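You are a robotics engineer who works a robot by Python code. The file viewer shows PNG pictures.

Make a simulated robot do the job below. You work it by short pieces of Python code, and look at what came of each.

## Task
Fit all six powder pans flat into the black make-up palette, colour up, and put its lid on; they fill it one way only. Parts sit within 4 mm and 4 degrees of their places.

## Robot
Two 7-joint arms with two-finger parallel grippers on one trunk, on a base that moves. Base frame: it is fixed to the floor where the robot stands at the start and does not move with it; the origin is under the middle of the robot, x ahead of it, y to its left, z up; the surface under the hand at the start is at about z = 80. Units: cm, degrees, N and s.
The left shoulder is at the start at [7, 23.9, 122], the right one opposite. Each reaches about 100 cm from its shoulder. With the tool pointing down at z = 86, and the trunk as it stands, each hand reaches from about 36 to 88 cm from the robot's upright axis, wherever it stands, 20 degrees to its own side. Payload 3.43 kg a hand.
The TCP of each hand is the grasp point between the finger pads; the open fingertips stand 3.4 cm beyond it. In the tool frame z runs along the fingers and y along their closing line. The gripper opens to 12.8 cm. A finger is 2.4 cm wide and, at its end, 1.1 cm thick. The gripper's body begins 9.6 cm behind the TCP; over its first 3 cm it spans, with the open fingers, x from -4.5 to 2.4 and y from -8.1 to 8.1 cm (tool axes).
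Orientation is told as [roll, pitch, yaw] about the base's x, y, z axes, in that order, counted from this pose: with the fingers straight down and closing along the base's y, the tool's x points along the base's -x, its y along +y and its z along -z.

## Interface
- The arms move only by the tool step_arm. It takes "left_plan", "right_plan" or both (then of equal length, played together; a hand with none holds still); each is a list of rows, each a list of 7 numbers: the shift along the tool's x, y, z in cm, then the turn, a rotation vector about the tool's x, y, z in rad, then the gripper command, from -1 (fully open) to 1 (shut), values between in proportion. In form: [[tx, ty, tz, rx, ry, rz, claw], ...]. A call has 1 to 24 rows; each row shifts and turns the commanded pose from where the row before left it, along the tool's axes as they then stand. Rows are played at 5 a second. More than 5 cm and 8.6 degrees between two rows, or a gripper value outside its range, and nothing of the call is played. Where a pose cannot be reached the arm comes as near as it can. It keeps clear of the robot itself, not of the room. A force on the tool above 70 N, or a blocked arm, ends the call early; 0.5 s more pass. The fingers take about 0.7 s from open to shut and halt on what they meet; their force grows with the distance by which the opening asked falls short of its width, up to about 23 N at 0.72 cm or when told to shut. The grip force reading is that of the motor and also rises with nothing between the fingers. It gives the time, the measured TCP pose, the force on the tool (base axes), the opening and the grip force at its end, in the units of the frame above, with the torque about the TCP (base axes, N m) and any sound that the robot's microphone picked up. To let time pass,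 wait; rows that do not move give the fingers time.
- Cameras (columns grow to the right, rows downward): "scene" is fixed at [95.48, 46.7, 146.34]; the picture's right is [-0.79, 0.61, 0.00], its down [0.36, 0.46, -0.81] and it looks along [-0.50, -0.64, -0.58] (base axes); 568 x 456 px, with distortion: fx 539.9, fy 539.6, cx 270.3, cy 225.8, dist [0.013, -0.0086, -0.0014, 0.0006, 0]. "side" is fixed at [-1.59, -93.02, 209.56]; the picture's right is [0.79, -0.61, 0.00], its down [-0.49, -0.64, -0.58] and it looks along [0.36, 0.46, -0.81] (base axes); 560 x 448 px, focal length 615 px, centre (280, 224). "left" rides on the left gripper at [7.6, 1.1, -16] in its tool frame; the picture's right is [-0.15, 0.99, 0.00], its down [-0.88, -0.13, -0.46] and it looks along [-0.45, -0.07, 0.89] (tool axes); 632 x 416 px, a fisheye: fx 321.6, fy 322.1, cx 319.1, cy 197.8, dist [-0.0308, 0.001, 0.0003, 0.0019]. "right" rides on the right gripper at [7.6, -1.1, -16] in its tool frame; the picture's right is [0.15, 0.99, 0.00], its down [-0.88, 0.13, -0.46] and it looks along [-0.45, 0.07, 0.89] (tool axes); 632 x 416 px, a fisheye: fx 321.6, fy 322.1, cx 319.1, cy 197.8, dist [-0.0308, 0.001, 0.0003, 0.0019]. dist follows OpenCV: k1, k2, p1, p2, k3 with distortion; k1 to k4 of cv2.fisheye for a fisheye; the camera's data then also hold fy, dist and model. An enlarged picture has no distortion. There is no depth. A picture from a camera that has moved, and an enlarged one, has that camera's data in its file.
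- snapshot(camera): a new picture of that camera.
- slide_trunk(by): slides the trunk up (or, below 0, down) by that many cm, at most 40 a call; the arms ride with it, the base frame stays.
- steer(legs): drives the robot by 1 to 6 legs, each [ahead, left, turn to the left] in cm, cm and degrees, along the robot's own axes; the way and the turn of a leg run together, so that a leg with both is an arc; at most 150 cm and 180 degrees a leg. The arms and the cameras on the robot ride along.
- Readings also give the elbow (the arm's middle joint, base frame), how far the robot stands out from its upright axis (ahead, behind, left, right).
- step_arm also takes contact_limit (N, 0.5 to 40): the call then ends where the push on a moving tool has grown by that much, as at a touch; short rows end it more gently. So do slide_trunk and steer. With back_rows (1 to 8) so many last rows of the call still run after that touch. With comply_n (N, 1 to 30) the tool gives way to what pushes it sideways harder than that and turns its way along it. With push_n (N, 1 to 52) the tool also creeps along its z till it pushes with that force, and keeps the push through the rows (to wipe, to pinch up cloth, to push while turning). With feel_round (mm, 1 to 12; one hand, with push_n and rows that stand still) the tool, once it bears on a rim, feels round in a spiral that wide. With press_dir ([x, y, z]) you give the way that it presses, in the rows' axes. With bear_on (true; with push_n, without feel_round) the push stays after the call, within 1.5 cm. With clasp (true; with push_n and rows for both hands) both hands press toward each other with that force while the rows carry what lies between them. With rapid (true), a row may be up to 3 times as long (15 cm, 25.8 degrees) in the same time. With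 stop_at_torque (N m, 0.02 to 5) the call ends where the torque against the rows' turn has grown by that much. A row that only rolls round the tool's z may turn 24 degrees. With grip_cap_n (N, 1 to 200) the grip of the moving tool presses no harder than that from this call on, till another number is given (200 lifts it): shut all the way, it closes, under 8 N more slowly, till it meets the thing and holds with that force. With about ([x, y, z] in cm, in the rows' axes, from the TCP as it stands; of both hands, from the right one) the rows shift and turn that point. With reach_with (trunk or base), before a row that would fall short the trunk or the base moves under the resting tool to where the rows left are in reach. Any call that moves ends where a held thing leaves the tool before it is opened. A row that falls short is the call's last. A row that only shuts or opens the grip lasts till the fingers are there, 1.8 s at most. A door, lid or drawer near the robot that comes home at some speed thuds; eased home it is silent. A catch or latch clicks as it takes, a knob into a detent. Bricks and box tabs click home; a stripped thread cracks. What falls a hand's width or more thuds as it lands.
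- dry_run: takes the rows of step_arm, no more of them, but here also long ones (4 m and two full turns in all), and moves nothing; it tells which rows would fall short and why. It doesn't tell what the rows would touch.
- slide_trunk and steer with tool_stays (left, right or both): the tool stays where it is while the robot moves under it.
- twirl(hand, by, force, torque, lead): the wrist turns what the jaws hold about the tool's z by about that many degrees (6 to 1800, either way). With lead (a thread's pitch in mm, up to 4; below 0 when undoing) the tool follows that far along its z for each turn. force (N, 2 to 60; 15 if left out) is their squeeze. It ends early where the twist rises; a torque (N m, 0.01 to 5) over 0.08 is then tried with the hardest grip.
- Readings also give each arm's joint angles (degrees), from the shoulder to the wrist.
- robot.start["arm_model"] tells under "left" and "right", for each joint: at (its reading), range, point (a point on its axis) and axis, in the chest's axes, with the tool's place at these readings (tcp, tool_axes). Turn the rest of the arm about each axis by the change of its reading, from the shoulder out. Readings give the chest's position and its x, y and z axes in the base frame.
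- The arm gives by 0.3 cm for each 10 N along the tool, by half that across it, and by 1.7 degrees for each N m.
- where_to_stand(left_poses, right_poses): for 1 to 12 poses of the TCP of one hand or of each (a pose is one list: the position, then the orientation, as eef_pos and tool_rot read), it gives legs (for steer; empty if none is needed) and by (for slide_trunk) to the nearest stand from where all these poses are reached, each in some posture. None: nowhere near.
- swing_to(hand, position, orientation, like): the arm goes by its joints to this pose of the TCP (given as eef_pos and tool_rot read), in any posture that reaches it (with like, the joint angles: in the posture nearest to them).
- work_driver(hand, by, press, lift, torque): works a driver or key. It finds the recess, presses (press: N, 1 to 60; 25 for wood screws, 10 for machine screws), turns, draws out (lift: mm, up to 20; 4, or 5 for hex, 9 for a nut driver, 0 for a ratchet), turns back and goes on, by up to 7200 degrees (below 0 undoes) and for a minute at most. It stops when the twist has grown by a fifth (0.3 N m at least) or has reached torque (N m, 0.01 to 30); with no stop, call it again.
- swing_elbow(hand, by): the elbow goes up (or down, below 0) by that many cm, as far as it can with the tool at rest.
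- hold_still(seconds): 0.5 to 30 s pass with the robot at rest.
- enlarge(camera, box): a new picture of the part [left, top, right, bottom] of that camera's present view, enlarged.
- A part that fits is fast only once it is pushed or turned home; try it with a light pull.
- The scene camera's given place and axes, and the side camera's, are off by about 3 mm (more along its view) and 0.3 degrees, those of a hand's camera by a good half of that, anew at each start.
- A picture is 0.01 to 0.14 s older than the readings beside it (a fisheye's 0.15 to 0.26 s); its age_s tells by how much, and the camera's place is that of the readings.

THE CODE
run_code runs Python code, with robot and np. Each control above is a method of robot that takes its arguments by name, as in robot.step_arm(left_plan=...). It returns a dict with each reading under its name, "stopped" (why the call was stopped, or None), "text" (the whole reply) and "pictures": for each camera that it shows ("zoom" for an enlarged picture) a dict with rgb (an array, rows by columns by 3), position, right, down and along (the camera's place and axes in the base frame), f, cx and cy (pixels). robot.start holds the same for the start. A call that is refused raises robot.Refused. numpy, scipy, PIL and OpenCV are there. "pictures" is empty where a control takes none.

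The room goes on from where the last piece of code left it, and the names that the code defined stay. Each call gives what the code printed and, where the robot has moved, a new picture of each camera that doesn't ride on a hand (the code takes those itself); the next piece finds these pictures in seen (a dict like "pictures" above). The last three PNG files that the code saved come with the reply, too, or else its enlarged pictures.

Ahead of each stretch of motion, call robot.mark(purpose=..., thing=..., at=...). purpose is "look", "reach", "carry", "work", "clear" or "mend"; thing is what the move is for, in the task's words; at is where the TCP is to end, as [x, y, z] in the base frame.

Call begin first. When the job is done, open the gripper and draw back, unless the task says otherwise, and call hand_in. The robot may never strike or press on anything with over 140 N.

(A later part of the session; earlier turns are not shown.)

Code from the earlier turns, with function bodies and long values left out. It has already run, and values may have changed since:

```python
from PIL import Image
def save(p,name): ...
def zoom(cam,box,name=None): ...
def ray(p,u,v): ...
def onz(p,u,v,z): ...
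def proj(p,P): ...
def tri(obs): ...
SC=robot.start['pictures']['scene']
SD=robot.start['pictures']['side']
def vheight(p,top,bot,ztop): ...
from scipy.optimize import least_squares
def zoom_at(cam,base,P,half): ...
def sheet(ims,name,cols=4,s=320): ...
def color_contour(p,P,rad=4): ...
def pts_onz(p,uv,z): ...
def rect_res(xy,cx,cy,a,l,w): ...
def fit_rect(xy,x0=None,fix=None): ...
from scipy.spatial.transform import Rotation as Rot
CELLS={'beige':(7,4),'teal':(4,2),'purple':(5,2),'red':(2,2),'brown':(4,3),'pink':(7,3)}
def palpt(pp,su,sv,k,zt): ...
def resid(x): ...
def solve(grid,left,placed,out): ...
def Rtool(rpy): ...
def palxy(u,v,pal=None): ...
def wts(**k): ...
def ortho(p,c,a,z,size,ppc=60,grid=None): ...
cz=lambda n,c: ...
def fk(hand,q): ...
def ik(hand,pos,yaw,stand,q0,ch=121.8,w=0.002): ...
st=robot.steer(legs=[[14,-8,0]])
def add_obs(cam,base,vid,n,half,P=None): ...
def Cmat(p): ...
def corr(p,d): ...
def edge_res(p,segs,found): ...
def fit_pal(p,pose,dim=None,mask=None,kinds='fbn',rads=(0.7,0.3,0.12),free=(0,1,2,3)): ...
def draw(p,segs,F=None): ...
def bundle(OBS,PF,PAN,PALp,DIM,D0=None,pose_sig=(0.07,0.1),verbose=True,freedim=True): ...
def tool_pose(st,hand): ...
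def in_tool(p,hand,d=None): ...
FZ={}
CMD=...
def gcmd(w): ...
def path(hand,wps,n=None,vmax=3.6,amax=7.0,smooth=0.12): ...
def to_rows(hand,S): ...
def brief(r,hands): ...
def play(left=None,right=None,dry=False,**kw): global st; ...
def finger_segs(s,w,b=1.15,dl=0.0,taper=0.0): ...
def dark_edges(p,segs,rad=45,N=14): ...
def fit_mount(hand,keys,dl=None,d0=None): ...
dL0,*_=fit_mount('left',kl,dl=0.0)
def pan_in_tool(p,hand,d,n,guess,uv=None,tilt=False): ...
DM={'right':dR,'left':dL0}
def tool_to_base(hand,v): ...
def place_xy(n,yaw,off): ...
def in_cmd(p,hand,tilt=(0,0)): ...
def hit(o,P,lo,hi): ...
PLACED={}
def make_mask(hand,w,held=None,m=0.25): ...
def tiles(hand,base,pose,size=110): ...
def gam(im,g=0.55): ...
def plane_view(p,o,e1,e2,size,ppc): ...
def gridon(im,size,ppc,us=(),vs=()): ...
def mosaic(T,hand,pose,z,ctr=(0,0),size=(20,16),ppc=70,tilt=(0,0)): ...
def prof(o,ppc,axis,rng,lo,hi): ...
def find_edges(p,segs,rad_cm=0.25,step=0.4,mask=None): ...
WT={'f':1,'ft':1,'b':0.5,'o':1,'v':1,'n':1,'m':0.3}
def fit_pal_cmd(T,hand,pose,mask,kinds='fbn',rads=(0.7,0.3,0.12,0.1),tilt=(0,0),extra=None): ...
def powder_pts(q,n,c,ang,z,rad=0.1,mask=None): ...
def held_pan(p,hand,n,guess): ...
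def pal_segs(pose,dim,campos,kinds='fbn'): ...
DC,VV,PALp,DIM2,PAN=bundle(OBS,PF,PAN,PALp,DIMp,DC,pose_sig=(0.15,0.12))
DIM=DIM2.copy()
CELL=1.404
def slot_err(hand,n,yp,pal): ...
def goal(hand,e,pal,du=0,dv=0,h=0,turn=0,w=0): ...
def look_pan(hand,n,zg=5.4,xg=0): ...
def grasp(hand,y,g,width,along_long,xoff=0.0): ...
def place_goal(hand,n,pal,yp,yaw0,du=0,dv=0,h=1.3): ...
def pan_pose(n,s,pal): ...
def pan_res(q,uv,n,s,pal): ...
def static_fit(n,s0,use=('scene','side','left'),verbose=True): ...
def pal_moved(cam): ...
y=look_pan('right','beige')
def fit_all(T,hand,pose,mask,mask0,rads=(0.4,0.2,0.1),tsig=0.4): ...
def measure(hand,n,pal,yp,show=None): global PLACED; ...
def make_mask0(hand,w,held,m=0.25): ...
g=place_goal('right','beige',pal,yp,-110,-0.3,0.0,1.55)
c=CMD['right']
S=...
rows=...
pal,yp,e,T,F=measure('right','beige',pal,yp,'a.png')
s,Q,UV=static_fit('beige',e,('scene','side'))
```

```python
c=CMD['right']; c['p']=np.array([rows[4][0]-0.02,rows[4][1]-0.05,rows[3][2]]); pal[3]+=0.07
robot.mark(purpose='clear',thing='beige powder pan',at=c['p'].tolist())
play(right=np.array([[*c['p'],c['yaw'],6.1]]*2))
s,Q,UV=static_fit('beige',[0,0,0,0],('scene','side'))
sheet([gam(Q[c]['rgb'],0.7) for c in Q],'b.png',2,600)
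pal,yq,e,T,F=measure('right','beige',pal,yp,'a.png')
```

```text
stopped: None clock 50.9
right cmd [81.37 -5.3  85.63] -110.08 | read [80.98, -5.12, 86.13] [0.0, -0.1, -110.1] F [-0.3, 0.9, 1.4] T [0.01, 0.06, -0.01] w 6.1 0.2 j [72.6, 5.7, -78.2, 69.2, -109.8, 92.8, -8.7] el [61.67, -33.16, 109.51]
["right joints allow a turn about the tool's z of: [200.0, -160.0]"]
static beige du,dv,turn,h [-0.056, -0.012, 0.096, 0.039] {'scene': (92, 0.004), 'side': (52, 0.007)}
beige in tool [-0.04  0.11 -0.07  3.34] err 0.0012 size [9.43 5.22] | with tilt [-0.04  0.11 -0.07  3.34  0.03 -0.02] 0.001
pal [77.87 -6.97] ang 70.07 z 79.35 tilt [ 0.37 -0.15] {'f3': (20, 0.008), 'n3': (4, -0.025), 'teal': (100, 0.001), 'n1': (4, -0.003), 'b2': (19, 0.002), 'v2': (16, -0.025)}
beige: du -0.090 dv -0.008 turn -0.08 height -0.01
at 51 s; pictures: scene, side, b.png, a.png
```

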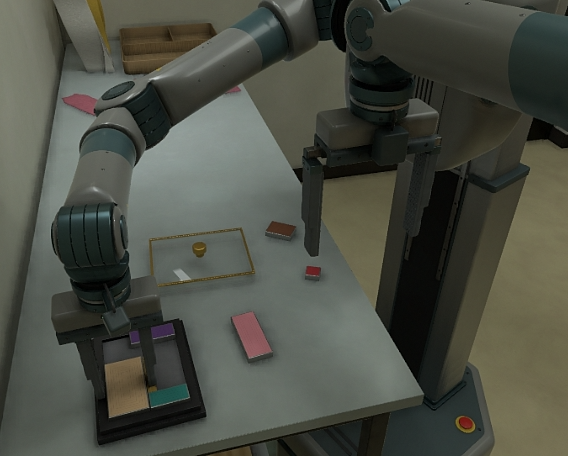

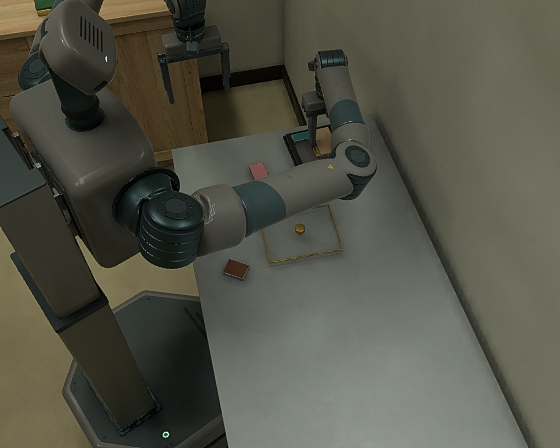

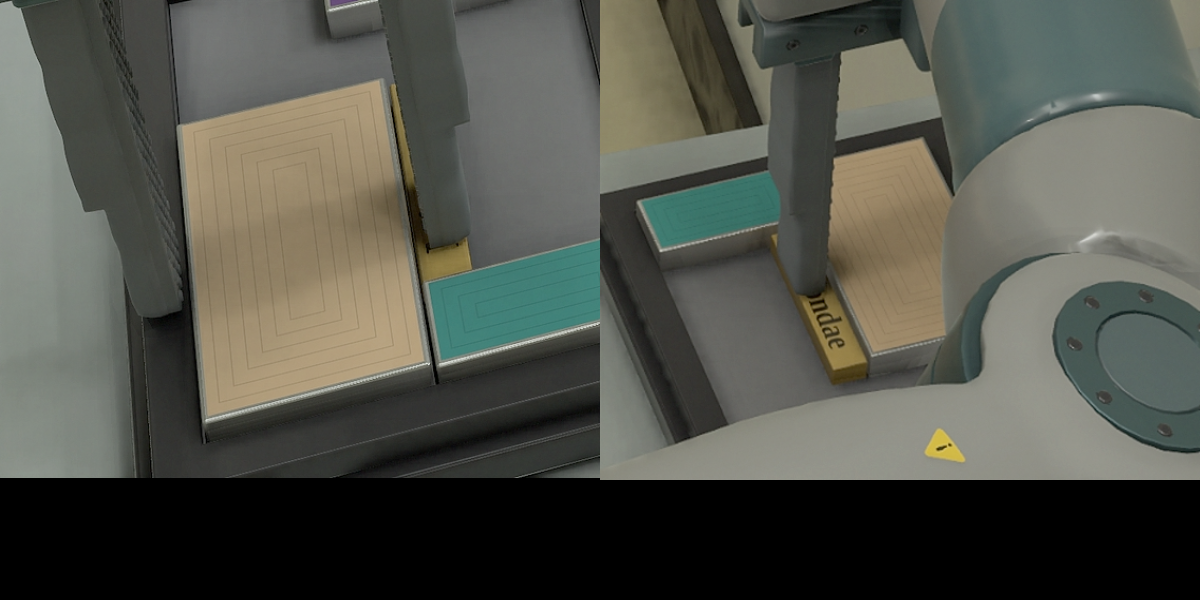

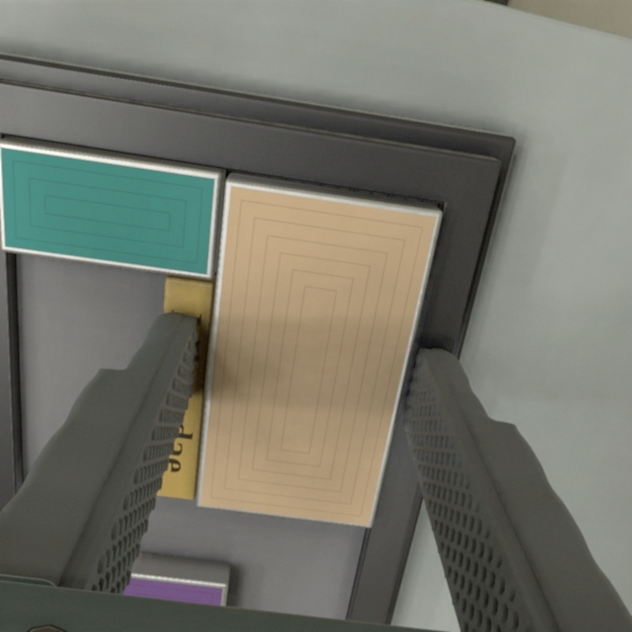

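```python
PLACED['beige']=np.array([-0.07,-0.01,0.03,0.02])
c=CMD['right']
Sr=path('right',[[*c['p'][:2],90,c['yaw'],6.5],[75,-22,98,-88,8],[58,-54,103,-45,9]],n=18)
yb=np.degrees(PAN['brown'][2])+180; txy=PAN['brown'][:2]-(Rtool([0,0,yb])@[1.35,0,0])[:2]
Sl=path('left',[[txy[0]+3,txy[1]+5,93,yb-8,7.2],[*txy,86.5,yb,6.8]],n=17)
c=CMD['left']; Sl=np.r_[[[*c['p'],c['yaw'],c['w']]]*7,Sl]
play(left=Sl,right=Sr,dry=True)
robot.mark(purpose='reach',thing='brown powder pan',at=[*txy,86.5])
play(left=Sl,right=Sr)
L5=robot.snapshot(camera='left')['pictures']['left']; save(L5,'b.png')
w=st['left_grip_width']
for s_ in(-1,1): FZ['left',s_,w]=zoom_at('left',in_tool(L5,'left',dL0),[0,s_*(w/2+.1),3.2],28)
```

```text
24 every row is in reach
stopped: None clock 56.9
left cmd [ 37.03 -22.6   86.5 ] 121.5 | read [37.18, -22.52, 86.42] [-0.1, -0.3, 121.5] F [-0.3, 0.1, -0.2] T [0.0, -0.04, 0.0] w 6.9 0.0 j [86.6, -16.8, -109.5, 122.8, -103.0, 76.5, 83.2] el [60.27, 0.36, 118.62]
right cmd [ 58. -54. 103.] -45.0 | read [58.06, -53.95, 103.59] [0.0, 0.3, -45.2] F [-0.5, -0.5, 0.2] T [-0.01, -0.03, -0.02] w 8.97 0.0 j [77.4, 79.4, -66.7, 122.3, -85.9, 100.5, -92.0] el [31.41, -73.83, 121.18]
["left joints allow a turn about the tool's z of: [90.0, -90.0]", "right joints allow a turn about the tool's z of: [260.0, -80.0]"]
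at 57 s; pictures: scene, side, b.png
```

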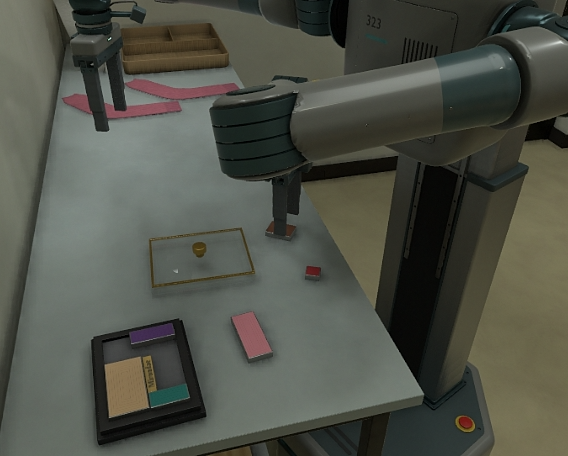

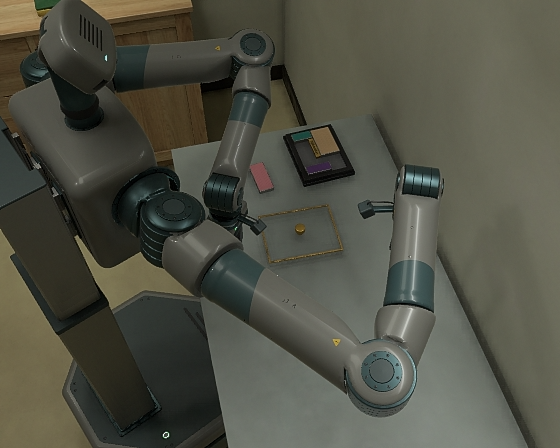

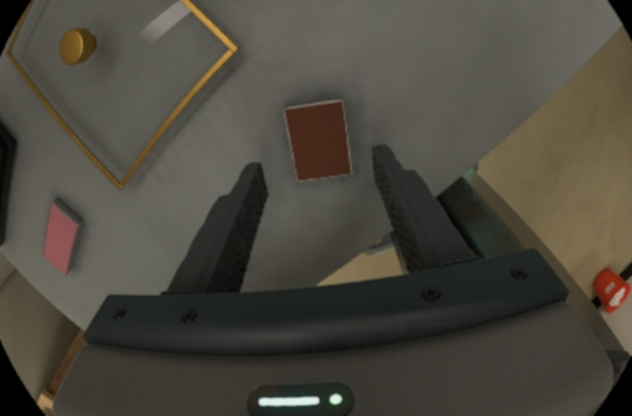

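```python
kl=[k for k in FZ if k[0]=='left']; kr=[k for k in FZ if k[0]=='right' and k[2]>7]
dL,b,dd,F=fit_mount('left',kl,d0=dL0); dL2,b2,dd2,F2=fit_mount('left',kl,dl=0.024,d0=dL0)
sheet([draw(in_tool(FZ[k],'left',dL2),finger_segs(k[1],k[2],b2,dd2),F2[k]) for k in kl],'b.png',2,450)
for d in(dL,dL2):
    DM['left']=d; y=look_pan('left','brown',5.3,1.35)
pal_moved('scene'); pal_moved('side')
for n in PLACED: static_fit(n,[0,0,0,0],('scene','side'))
```

```text
left [0.077, -0.273, 0.478, 0.048, -0.108, 0.304] b 1.168 dl 0.044 rms 0.019204537786059607
left [0.079, -0.281, 0.551, 0.044, -0.113, 0.305] b 1.163 dl 0.024 rms 0.019652092410472662
brown in tool [1.21 0.24 0.19 5.39] err 0.0012 size [5.21 3.81] | with tilt [1.21 0.24 0.2  5.38 0.09 0.18] 0.0006
brown in tool [1.18 0.24 0.19 5.46] err 0.0011 size [5.21 3.81] | with tilt [1.18 0.24 0.21 5.45 0.1  0.18] 0.0005
scene palette shift u,v,turn [-0.015, 0.008, 0.023] 234 0.007
side palette shift u,v,turn [0.018, 0.004, -0.192] 116 0.013
static purple du,dv,turn,h [0.043, -0.03, 0.055, 0.029] {'scene': (56, 0.003), 'side': (56, 0.005)}
static teal du,dv,turn,h [0.024, -0.02, 0.267, 0.026] {'scene': (46, 0.003), 'side': (46, 0.004)}
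static beige du,dv,turn,h [-0.056, -0.011, 0.098, 0.039] {'scene': (92, 0.004), 'side': (92, 0.005)}
at 57 s; pictures: b.png, a.png
```

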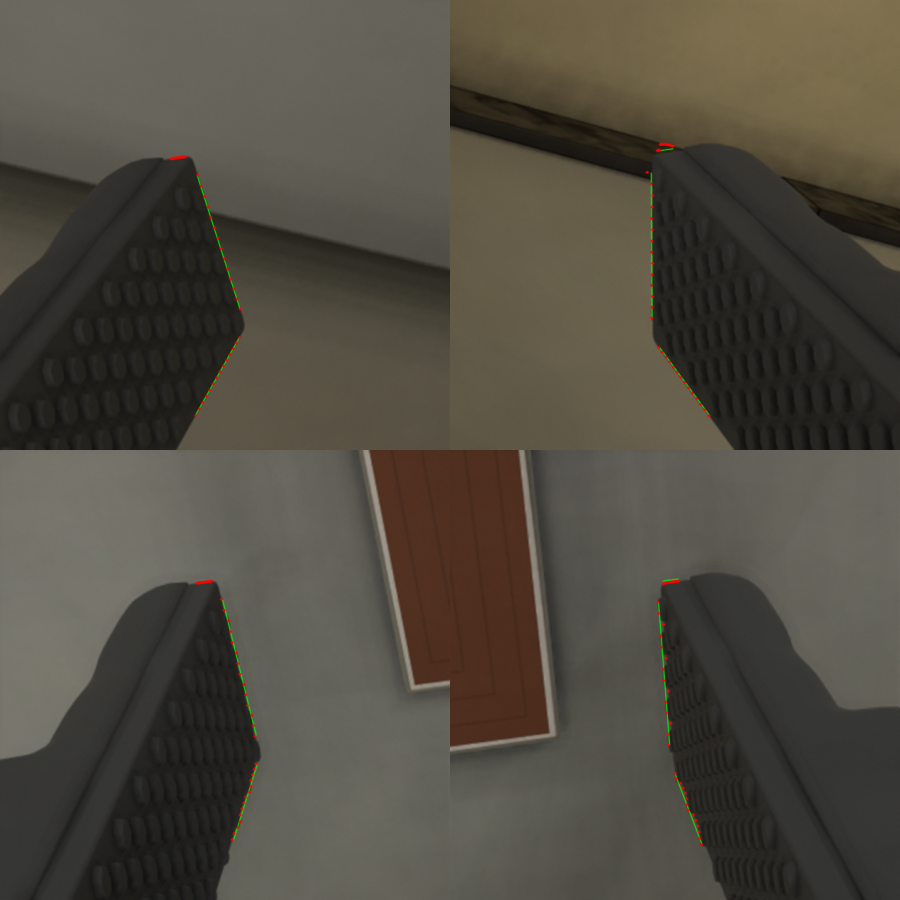

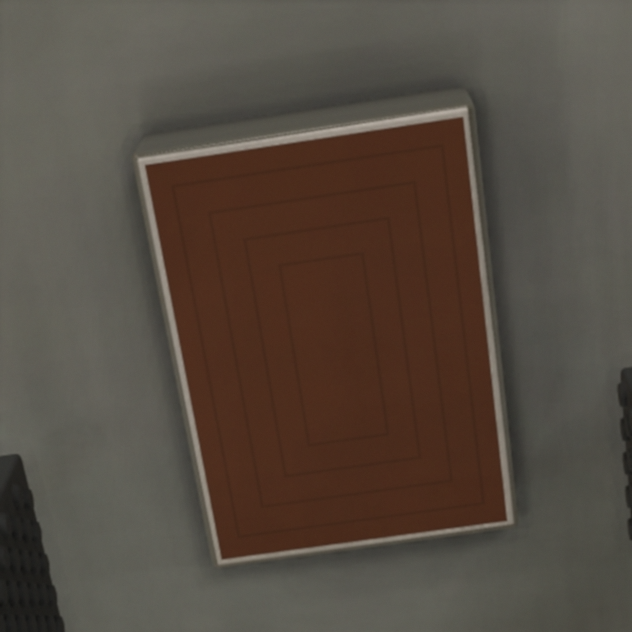

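```python
S=grasp('left',y,0.5,4.1,False,xoff=1.35)
robot.mark(purpose='reach',thing='brown powder pan',at=S[-1,:3].tolist())
play(left=S,grip_cap_n=14)
yp=look_pan('left','brown',2.95,1.35)
```

```text
stopped: None clock 58.7
left cmd [ 36.74 -22.58  83.94] 121.31 | read [36.76, -22.39, 84.09] [0.0, -0.5, 121.5] F [0.1, 1.2, 1.3] T [-0.07, 0.02, -0.01] w 4.07 12.6 j [84.2, -17.3, -112.5, 121.9, -106.0, 75.7, 83.7] el [60.13, 0.19, 116.89]
["left joints allow a turn about the tool's z of: [90.0, -100.0]"]
brown in tool [ 1.55 -0.   -0.08  3.04] err 0.0021 size [5.21 3.82] | with tilt [ 1.55 -0.   -0.05  3.03  0.25  0.19] 0.0008
at 59 s; pictures: scene, side, a.png
```

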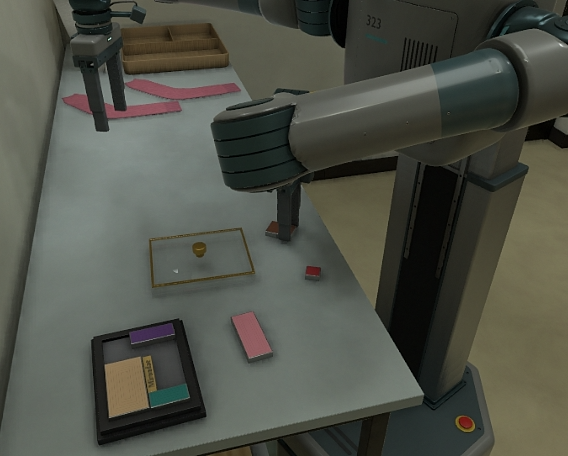

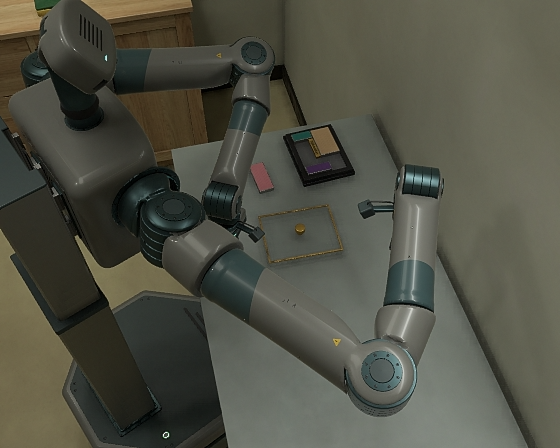

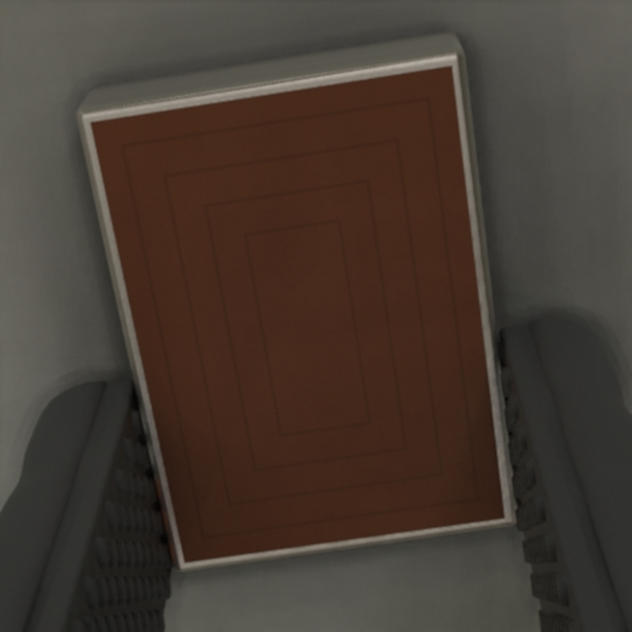

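```python
PLACED['purple']=np.array([0.035,-0.028,0.07,0.02]); PLACED['teal']=np.array([0.02,-0.018,0.28,0.02]); PLACED['beige']=np.array([-0.062,-0.01,0.06,0.025])
pal=np.array([77.55,-6.95,np.radians(69.9),79.75])
g=place_goal('left','brown',pal,yp,70,-0.2,0.2,1.65); print(g); c=CMD['left']
S=path('left',[[c['p'][0]+0.5,c['p'][1]+0.2,89,c['yaw']-1,0],[58,-16.5,92,95,0],[g[0]-0.5,g[1],90.5,g[3],0],g],n=22)
play(left=S,dry=True)
robot.mark(purpose='carry',thing='brown powder pan',at=g[:3])
play(left=S)
pal,yp,e,T,F=measure('left','brown',pal,yp,'a.png')
s,Q,UV=static_fit('brown',e,('scene','side'))
sheet([gam(Q[c]['rgb'],0.7) for c in Q],'b.png',2,600)
```

```text
[np.float64(79.80598468172363), np.float64(-11.574069131878275), np.float64(87.39496296761078), np.float64(69.81917453521305), 0]
22 every row is in reach
stopped: None clock 63.5
left cmd [ 79.81 -11.57  87.39] 69.82 | read [79.74, -11.37, 87.75] [0.2, -0.2, 70.1] F [-0.1, -0.1, -1.2] T [0.07, 0.0, -0.04] w 4.07 13.3 j [89.0, 6.3, -105.9, 73.3, -86.5, 74.5, -43.2] el [63.14, 17.34, 120.48]
["left joints allow a turn about the tool's z of: [120.0, -220.0]"]
brown in tool [ 1.55 -0.   -0.05  3.02] err 0.0006 size [4.92 3.81] | with tilt [ 1.55 -0.   -0.02  3.03  0.46  0.2 ] 0.0005
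pal [77.7  -6.97] ang 69.37 z 79.14 tilt [-0.71 -0.32] {'b2': (22, -0.004), 'v2': (22, -0.011), 'purple': (78, 0.003), 'beige': (32, 0.002), 'f3': (37, 0.003)}
brown: du -0.178 dv 0.045 turn 0.50 height 2.27
static brown du,dv,turn,h [-0.219, 0.119, 0.508, 2.003] {'scene': (54, 0.007), 'side': (42, 0.005)}
at 63 s; pictures: scene, side, a.png, b.png
```

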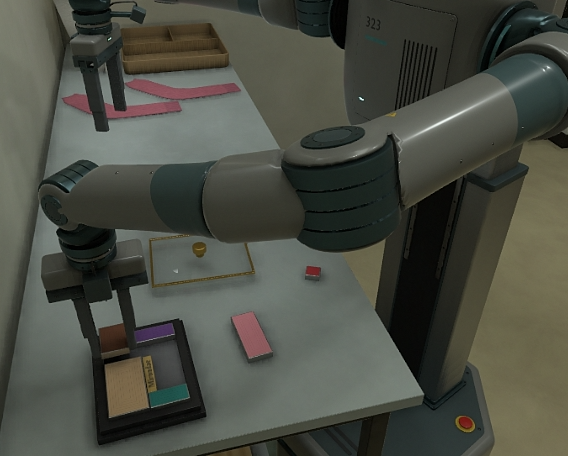

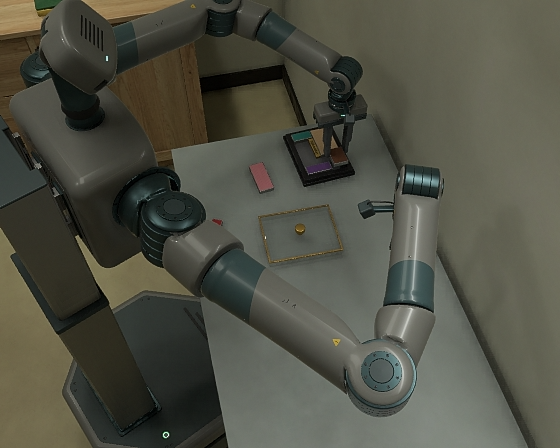

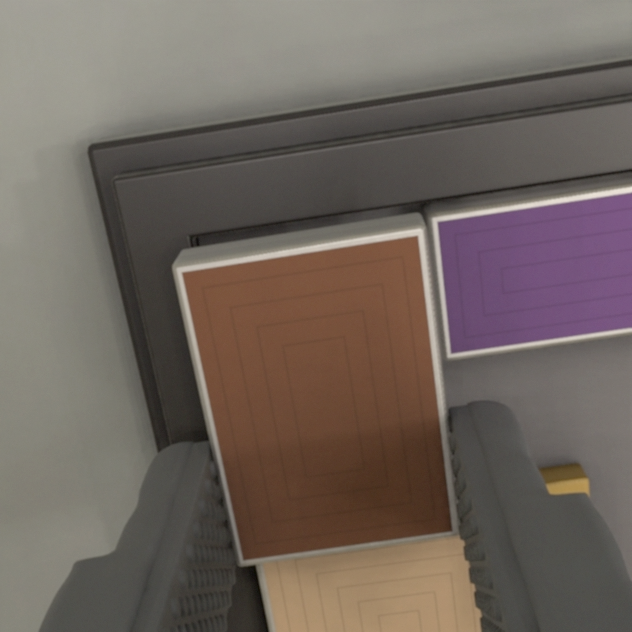

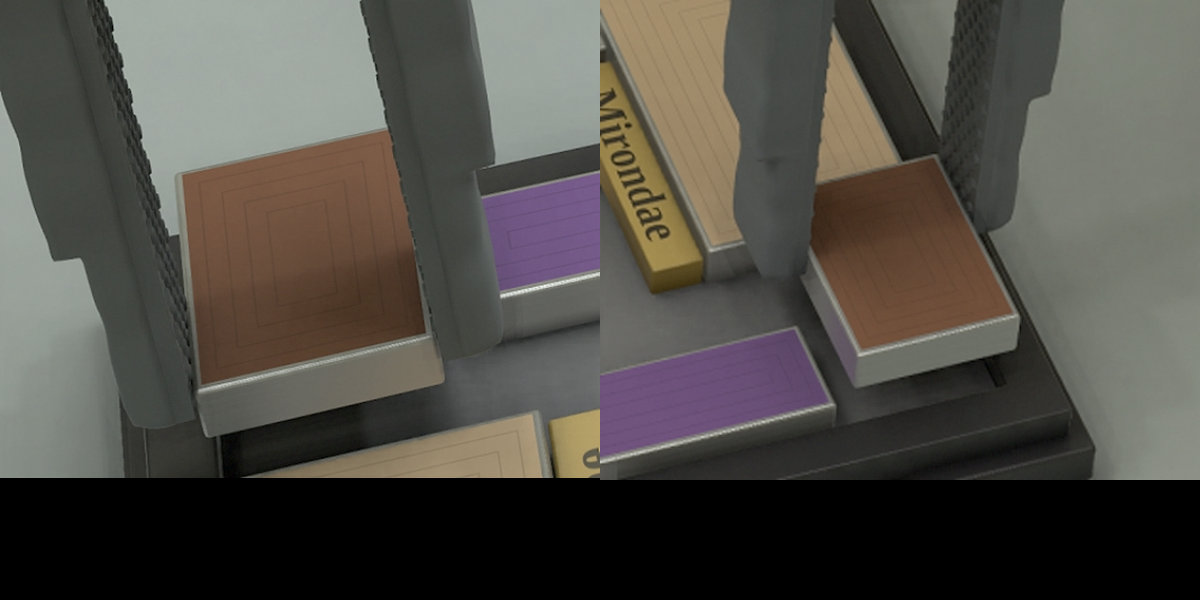

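```python
e=np.array([-0.215,0.11,0.5,2.0])
rows=[goal('left',e,pal,-0.22,0.14,1.55,0.25),goal('left',e,pal,-0.22,0.14,1.05,0.08),goal('left',e,pal,-0.1,0.07,0.88,0.08),goal('left',e,pal,0.05,-0.02,0.85,0.08)]
robot.mark(purpose='carry',thing='brown powder pan',at=rows[-1][:3])
play(left=np.array(rows),contact_limit=3.5)
def statics(n,e,others=(),use=('scene','side')):
    s,Q,UV=static_fit(n,e,use); sheet([gam(Q[c]['rgb'],0.7) for c in Q],'b.png',2,600)
    for m in others: static_fit(m,PLACED[m],use)
    return s
s=statics('brown',[0.05,-0.02,0,0.85],('beige','purple'))
pal,yp,e,T,F=measure('left','brown',pal,yp,'a.png')
```

```text
stopped: None clock 64.7
left cmd [ 79.78 -11.28  86.24] 69.4 | read [79.82, -11.12, 86.35] [0.2, -0.3, 69.6] F [-0.5, -0.6, 0.2] T [0.03, -0.02, 0.04] w 4.07 12.8 j [87.9, 6.4, -106.3, 72.6, -87.2, 73.7, -44.2] el [63.33, 17.39, 119.75]
["left joints allow a turn about the tool's z of: [120.0, -220.0]"]
static brown du,dv,turn,h [0.084, 0.118, -0.035, 0.639] {'scene': (54, 0.006), 'side': (42, 0.003)}
static beige du,dv,turn,h [-0.014, -0.014, -0.015, 0.041] {'scene': (92, 0.006), 'side': (56, 0.006)}
static purple du,dv,turn,h [0.043, -0.026, 0.067, 0.029] {'scene': (44, 0.003), 'side': (56, 0.003)}
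brown in tool [ 1.55 -0.   -0.04  3.02] err 0.0009 size [4.92 3.81] | with tilt [ 1.55 -0.   -0.01  3.03  0.47  0.27] 0.0005
pal [77.49 -6.86] ang 69.43 z 79.61 tilt [-0.46 -0.32] {'b2': (19, -0.01), 'v2': (19, -0.015), 'purple': (120, 0.003), 'beige': (45, 0.002), 'f3': (37, 0.019), 'o3': (44, -0.013)}
brown: du 0.050 dv 0.157 turn 0.01 height 0.65
at 65 s; pictures: scene, side, b.png, a.png
```

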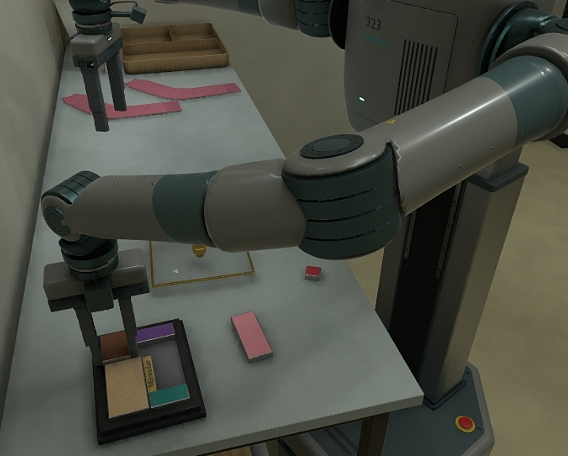

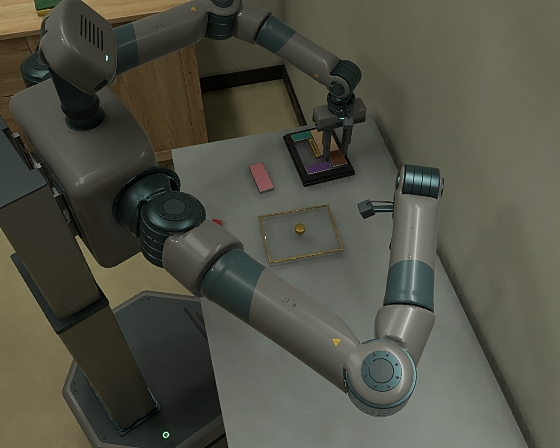

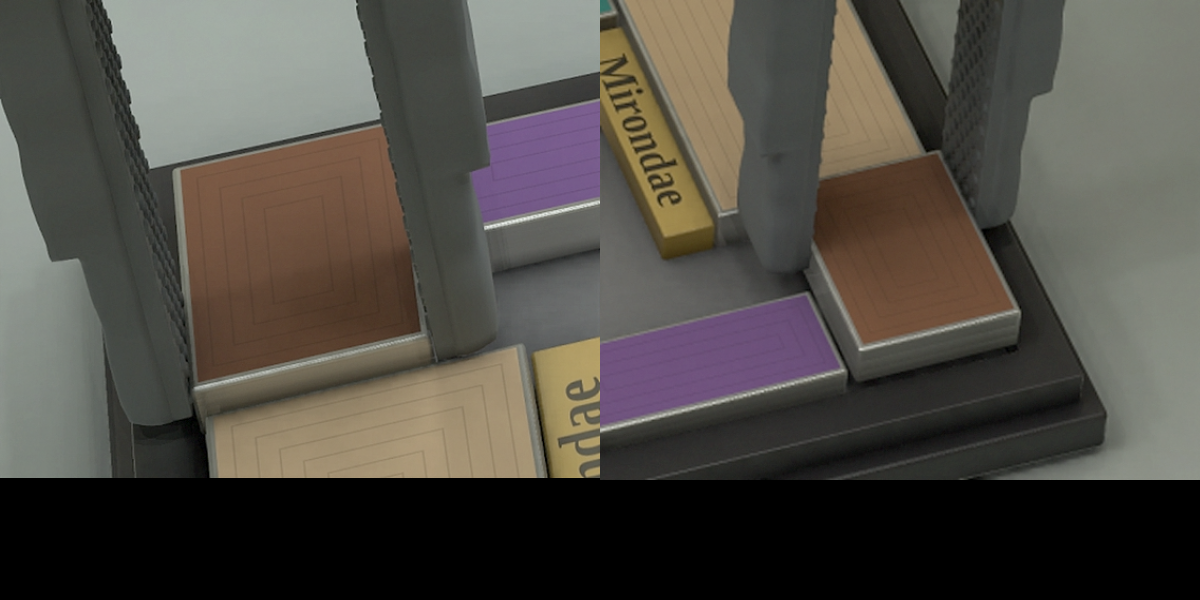

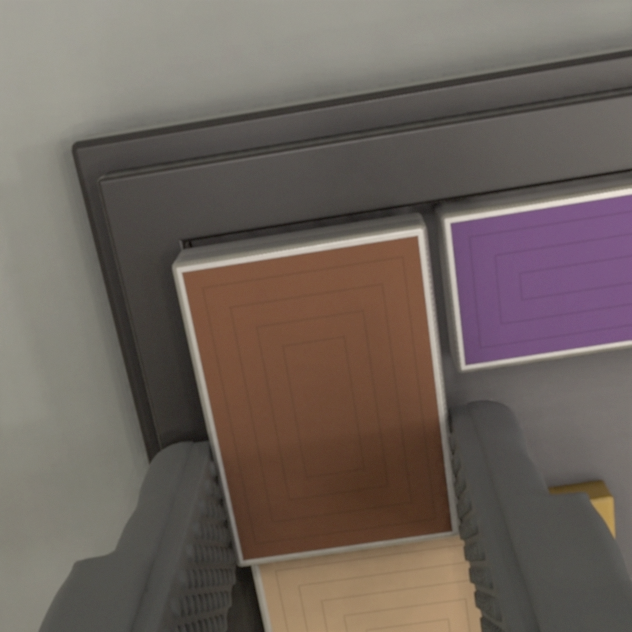

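```python
PLACED['beige']=np.array([-0.018,-0.012,0.0,0.03])
e=np.array([0.075,0.135,0.0,0.62])
rows=[goal('left',e,pal,0.06,-0.06,0.63),goal('left',e,pal,0.05,-0.06,0.62),goal('left',e,pal,0.04,-0.06,0.38),goal('left',e,pal,0.03,-0.05,0.15)]
robot.mark(purpose='carry',thing='brown powder pan',at=rows[-1][:3])
play(left=np.array(rows),contact_limit=3.5)
s=statics('brown',[0.05,-0.02,0,0.3],('beige','purple'))
pal,yp,e,T,F=measure('left','brown',pal,yp,'a.png')
```

```text
stopped: stopped in row 4 (left hand): the force on the tool changed by as much as was asked; the commanded pose now lies on the row's line, as far along as the tool got clock 66.2
left cmd [ 79.59 -11.26  85.77] 69.4 | read [79.75, -10.95, 86.27] [0.1, -0.4, 69.6] F [0.5, 0.3, 1.7] T [0.0, -0.09, 0.05] w 4.07 12.9 j [88.0, 6.5, -106.4, 73.0, -87.4, 73.7, -43.9] el [63.48, 17.6, 119.82]
["left joints allow a turn about the tool's z of: [120.0, -220.0]", "stopped in row 4 (left hand): the force on the tool changed by as much as was asked; the commanded pose now lies on the row's line, as far along as the tool got"]
static brown du,dv,turn,h [0.124, 0.029, -0.006, 0.621] {'scene': (54, 0.007), 'side': (41, 0.003)}
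static beige du,dv,turn,h [0.03, -0.002, 0.146, 0.037] {'scene': (92, 0.006), 'side': (55, 0.007)}
static purple du,dv,turn,h [0.043, -0.026, 0.065, 0.03] {'scene': (44, 0.002), 'side': (56, 0.004)}
brown in tool [ 1.55 -0.   -0.04  3.02] err 0.0009 size [4.92 3.81] | with tilt [ 1.55 -0.   -0.02  3.03  0.49  0.22] 0.0006
pal [77.39 -6.98] ang 69.39 z 79.24 tilt [-0.46 -0.27] {'b2': (18, -0.003), 'v2': (16, -0.01), 'purple': (114, 0.005), 'beige': (35, 0.004), 'f3': (38, 0.019), 'o3': (49, -0.015)}
brown: du 0.154 dv 0.025 turn 0.05 height 0.56
at 66 s; pictures: scene, side, b.png, a.png
```

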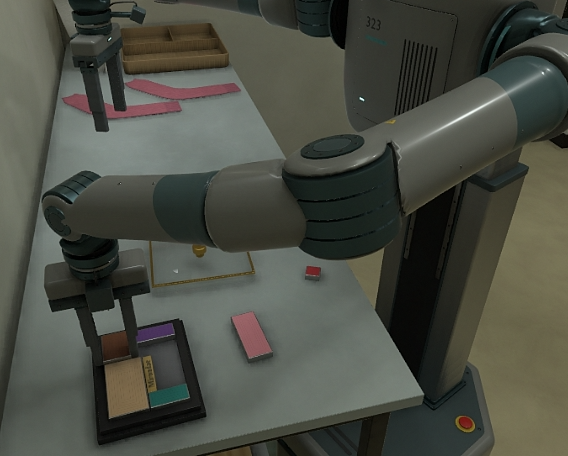

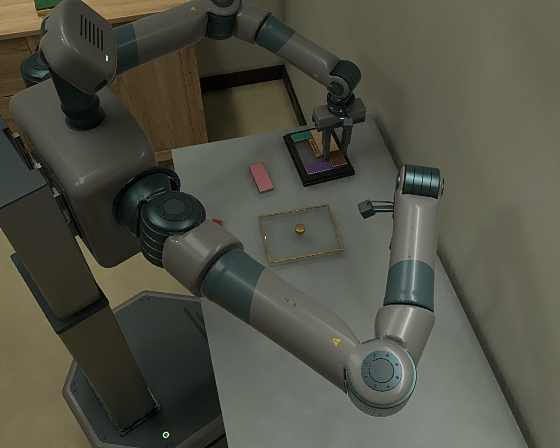

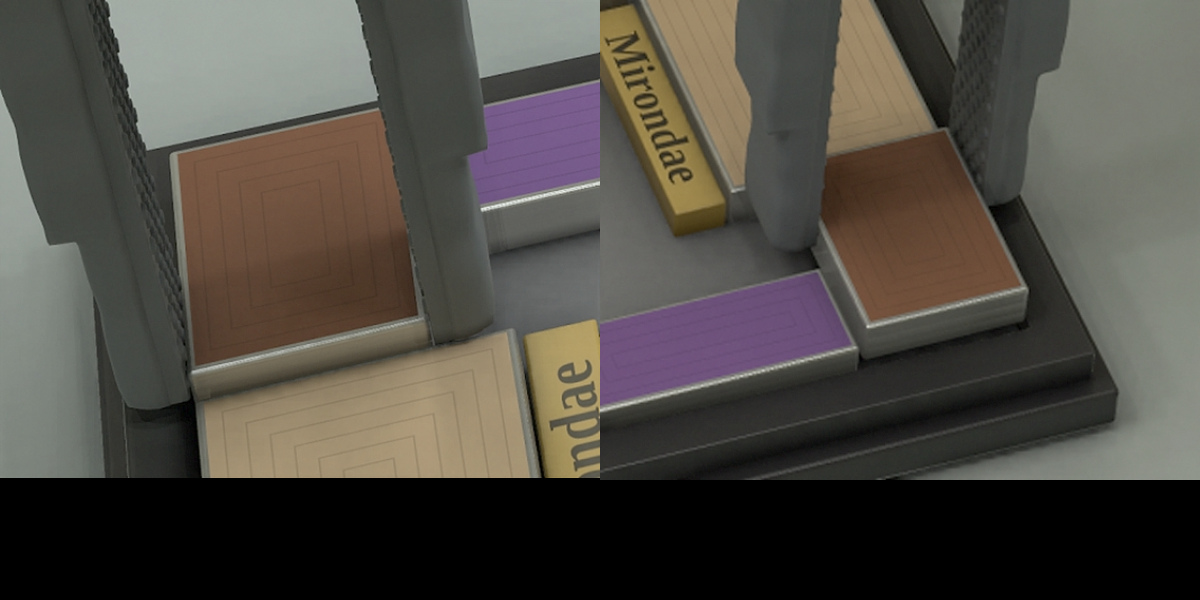

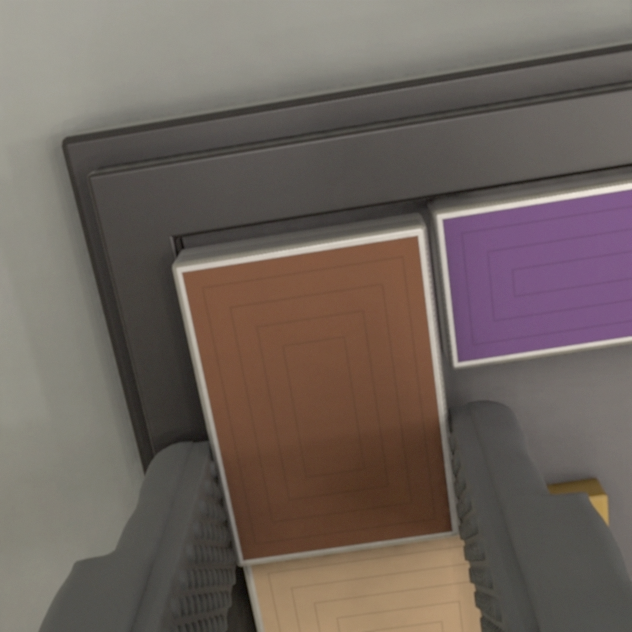

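```python
a=zoom_at('scene',SC,[*palxy(-2.1,5.6),82.5],12); b_=zoom_at('scene',SC,[*palxy(-2.1,0.9),83.0],12)
base=robot.snapshot(camera='left')['pictures']['left']
c_=zoom_at('left',in_tool(base,'left',DM['left']),[4.3,-2.0,4],18); d_=zoom_at('side',SD,[*palxy(-7.6,5.5),82.4],12)
sheet([gam(q['rgb'],0.6) for q in(a,b_,c_,d_)],'a.png',2,568)
```

```text
at 66 s; pictures: a.png
```

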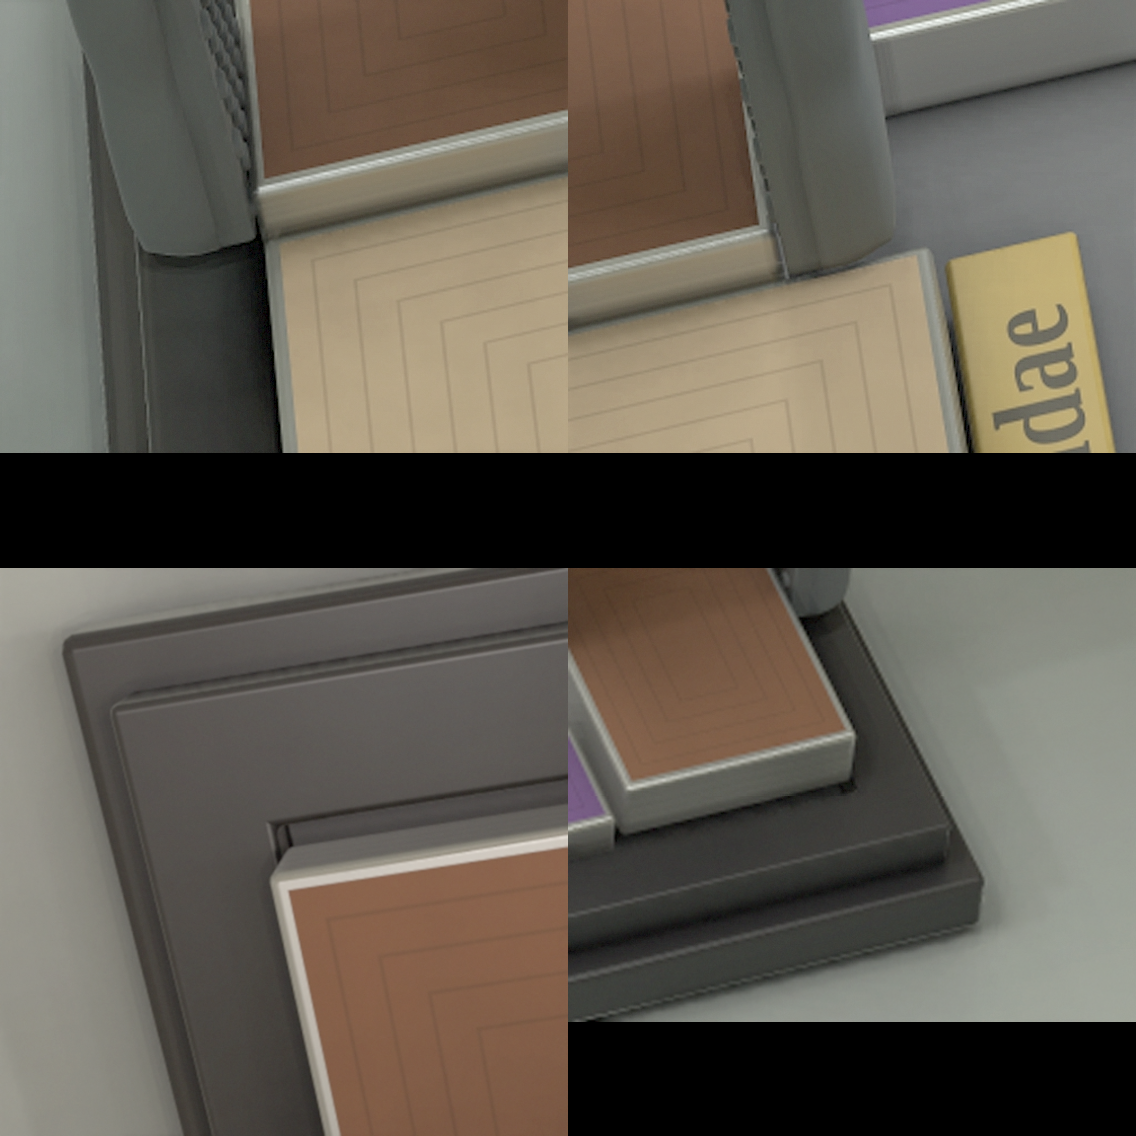

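```python
c=CMD['left']; c['p']=np.array(rows[1][:3]); pal[3]=79.68
PLACED['beige']=np.array([0.025,-0.004,0.1,0.03])
e=np.array([0.128,0.028,0.0,0.6])
rows=[goal('left',e,pal,-0.02,-0.04,0.64),goal('left',e,pal,-0.02,-0.04,0.62),goal('left',e,pal,-0.02,-0.04,0.4),goal('left',e,pal,-0.02,-0.04,0.15)]
robot.mark(purpose='carry',thing='brown powder pan',at=rows[-1][:3])
play(left=np.array(rows),contact_limit=3.5)
s=statics('brown',[0.05,-0.02,0,0.4],('beige','purple'))
```

```text
stopped: None clock 67.4
left cmd [ 79.47 -11.35  85.79] 69.4 | read [79.61, -11.05, 85.79] [0.2, -0.4, 69.6] F [0.4, 0.3, -0.5] T [0.02, -0.01, 0.01] w 4.07 13.0 j [87.6, 6.3, -106.5, 72.9, -87.6, 73.5, -43.8] el [63.23, 17.17, 119.38]
["left joints allow a turn about the tool's z of: [120.0, -220.0]"]
static brown du,dv,turn,h [-0.044, -0.081, -0.035, 0.136] {'scene': (54, 0.008), 'side': (50, 0.003)}
static beige du,dv,turn,h [0.031, -0.003, 0.136, 0.038] {'scene': (92, 0.006), 'side': (64, 0.005)}
static purple du,dv,turn,h [0.043, -0.025, 0.058, 0.03] {'scene': (43, 0.003), 'side': (56, 0.004)}
at 67 s; pictures: scene, side, b.png
```

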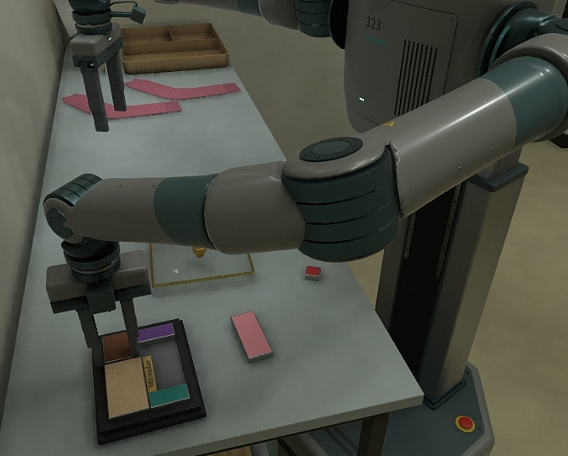

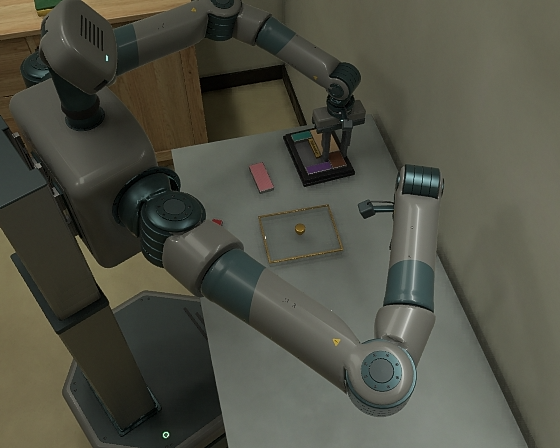

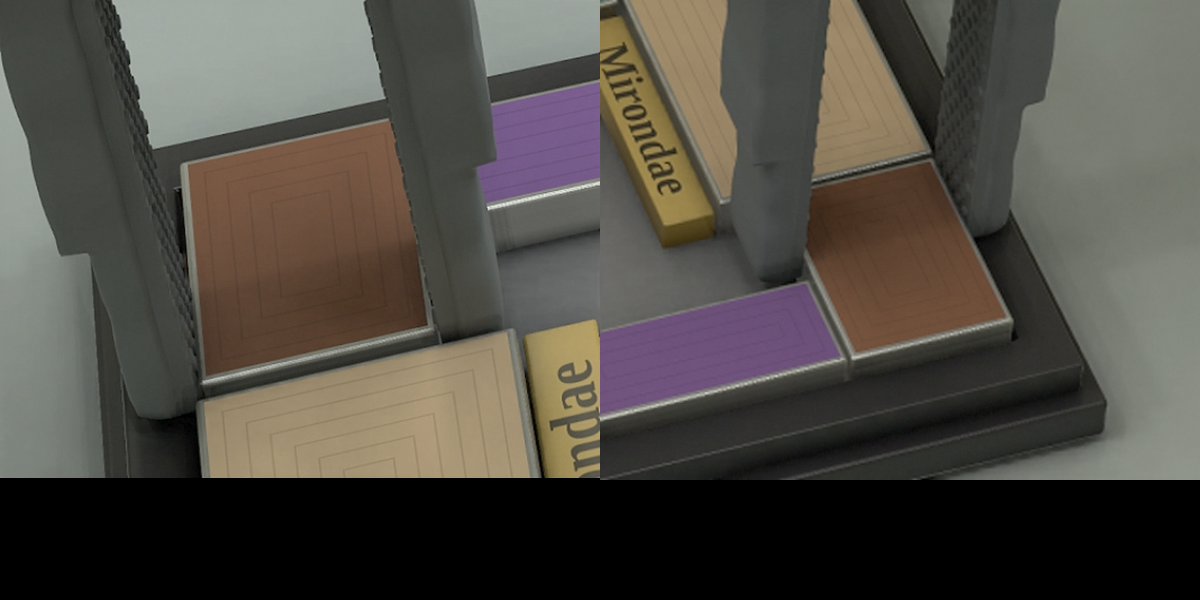

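```python
e=np.array([-0.044,-0.081,0.0,0.11])
g=goal('left',e,pal,-0.02,0.04,0.08); go=list(g); go[4]=4.75
robot.mark(purpose='clear',thing='brown powder pan',at=g[:3])
play(left=np.array([g,g,go,go]))
s=statics('brown',[0,0,0,0],('beige','purple'))
```

```text
stopped: None clock 68.2
left cmd [ 79.59 -11.37  85.76] 69.4 | read [79.79, -11.1, 85.81] [0.2, -0.4, 69.8] F [-0.1, 0.4, 0.0] T [0.0, -0.03, 0.0] w 4.73 0.0 j [87.5, 6.2, -106.5, 72.4, -87.5, 73.6, -44.1] el [63.48, 16.98, 119.39]
["left joints allow a turn about the tool's z of: [120.0, -220.0]"]
static brown du,dv,turn,h [0.024, -0.006, -0.063, 0.027] {'scene': (54, 0.006), 'side': (53, 0.007)}
static beige du,dv,turn,h [0.043, -0.02, -0.248, 0.039] {'scene': (92, 0.006), 'side': (67, 0.006)}
static purple du,dv,turn,h [0.043, -0.026, 0.055, 0.03] {'scene': (41, 0.003), 'side': (56, 0.004)}
at 68 s; pictures: scene, side, b.png
```

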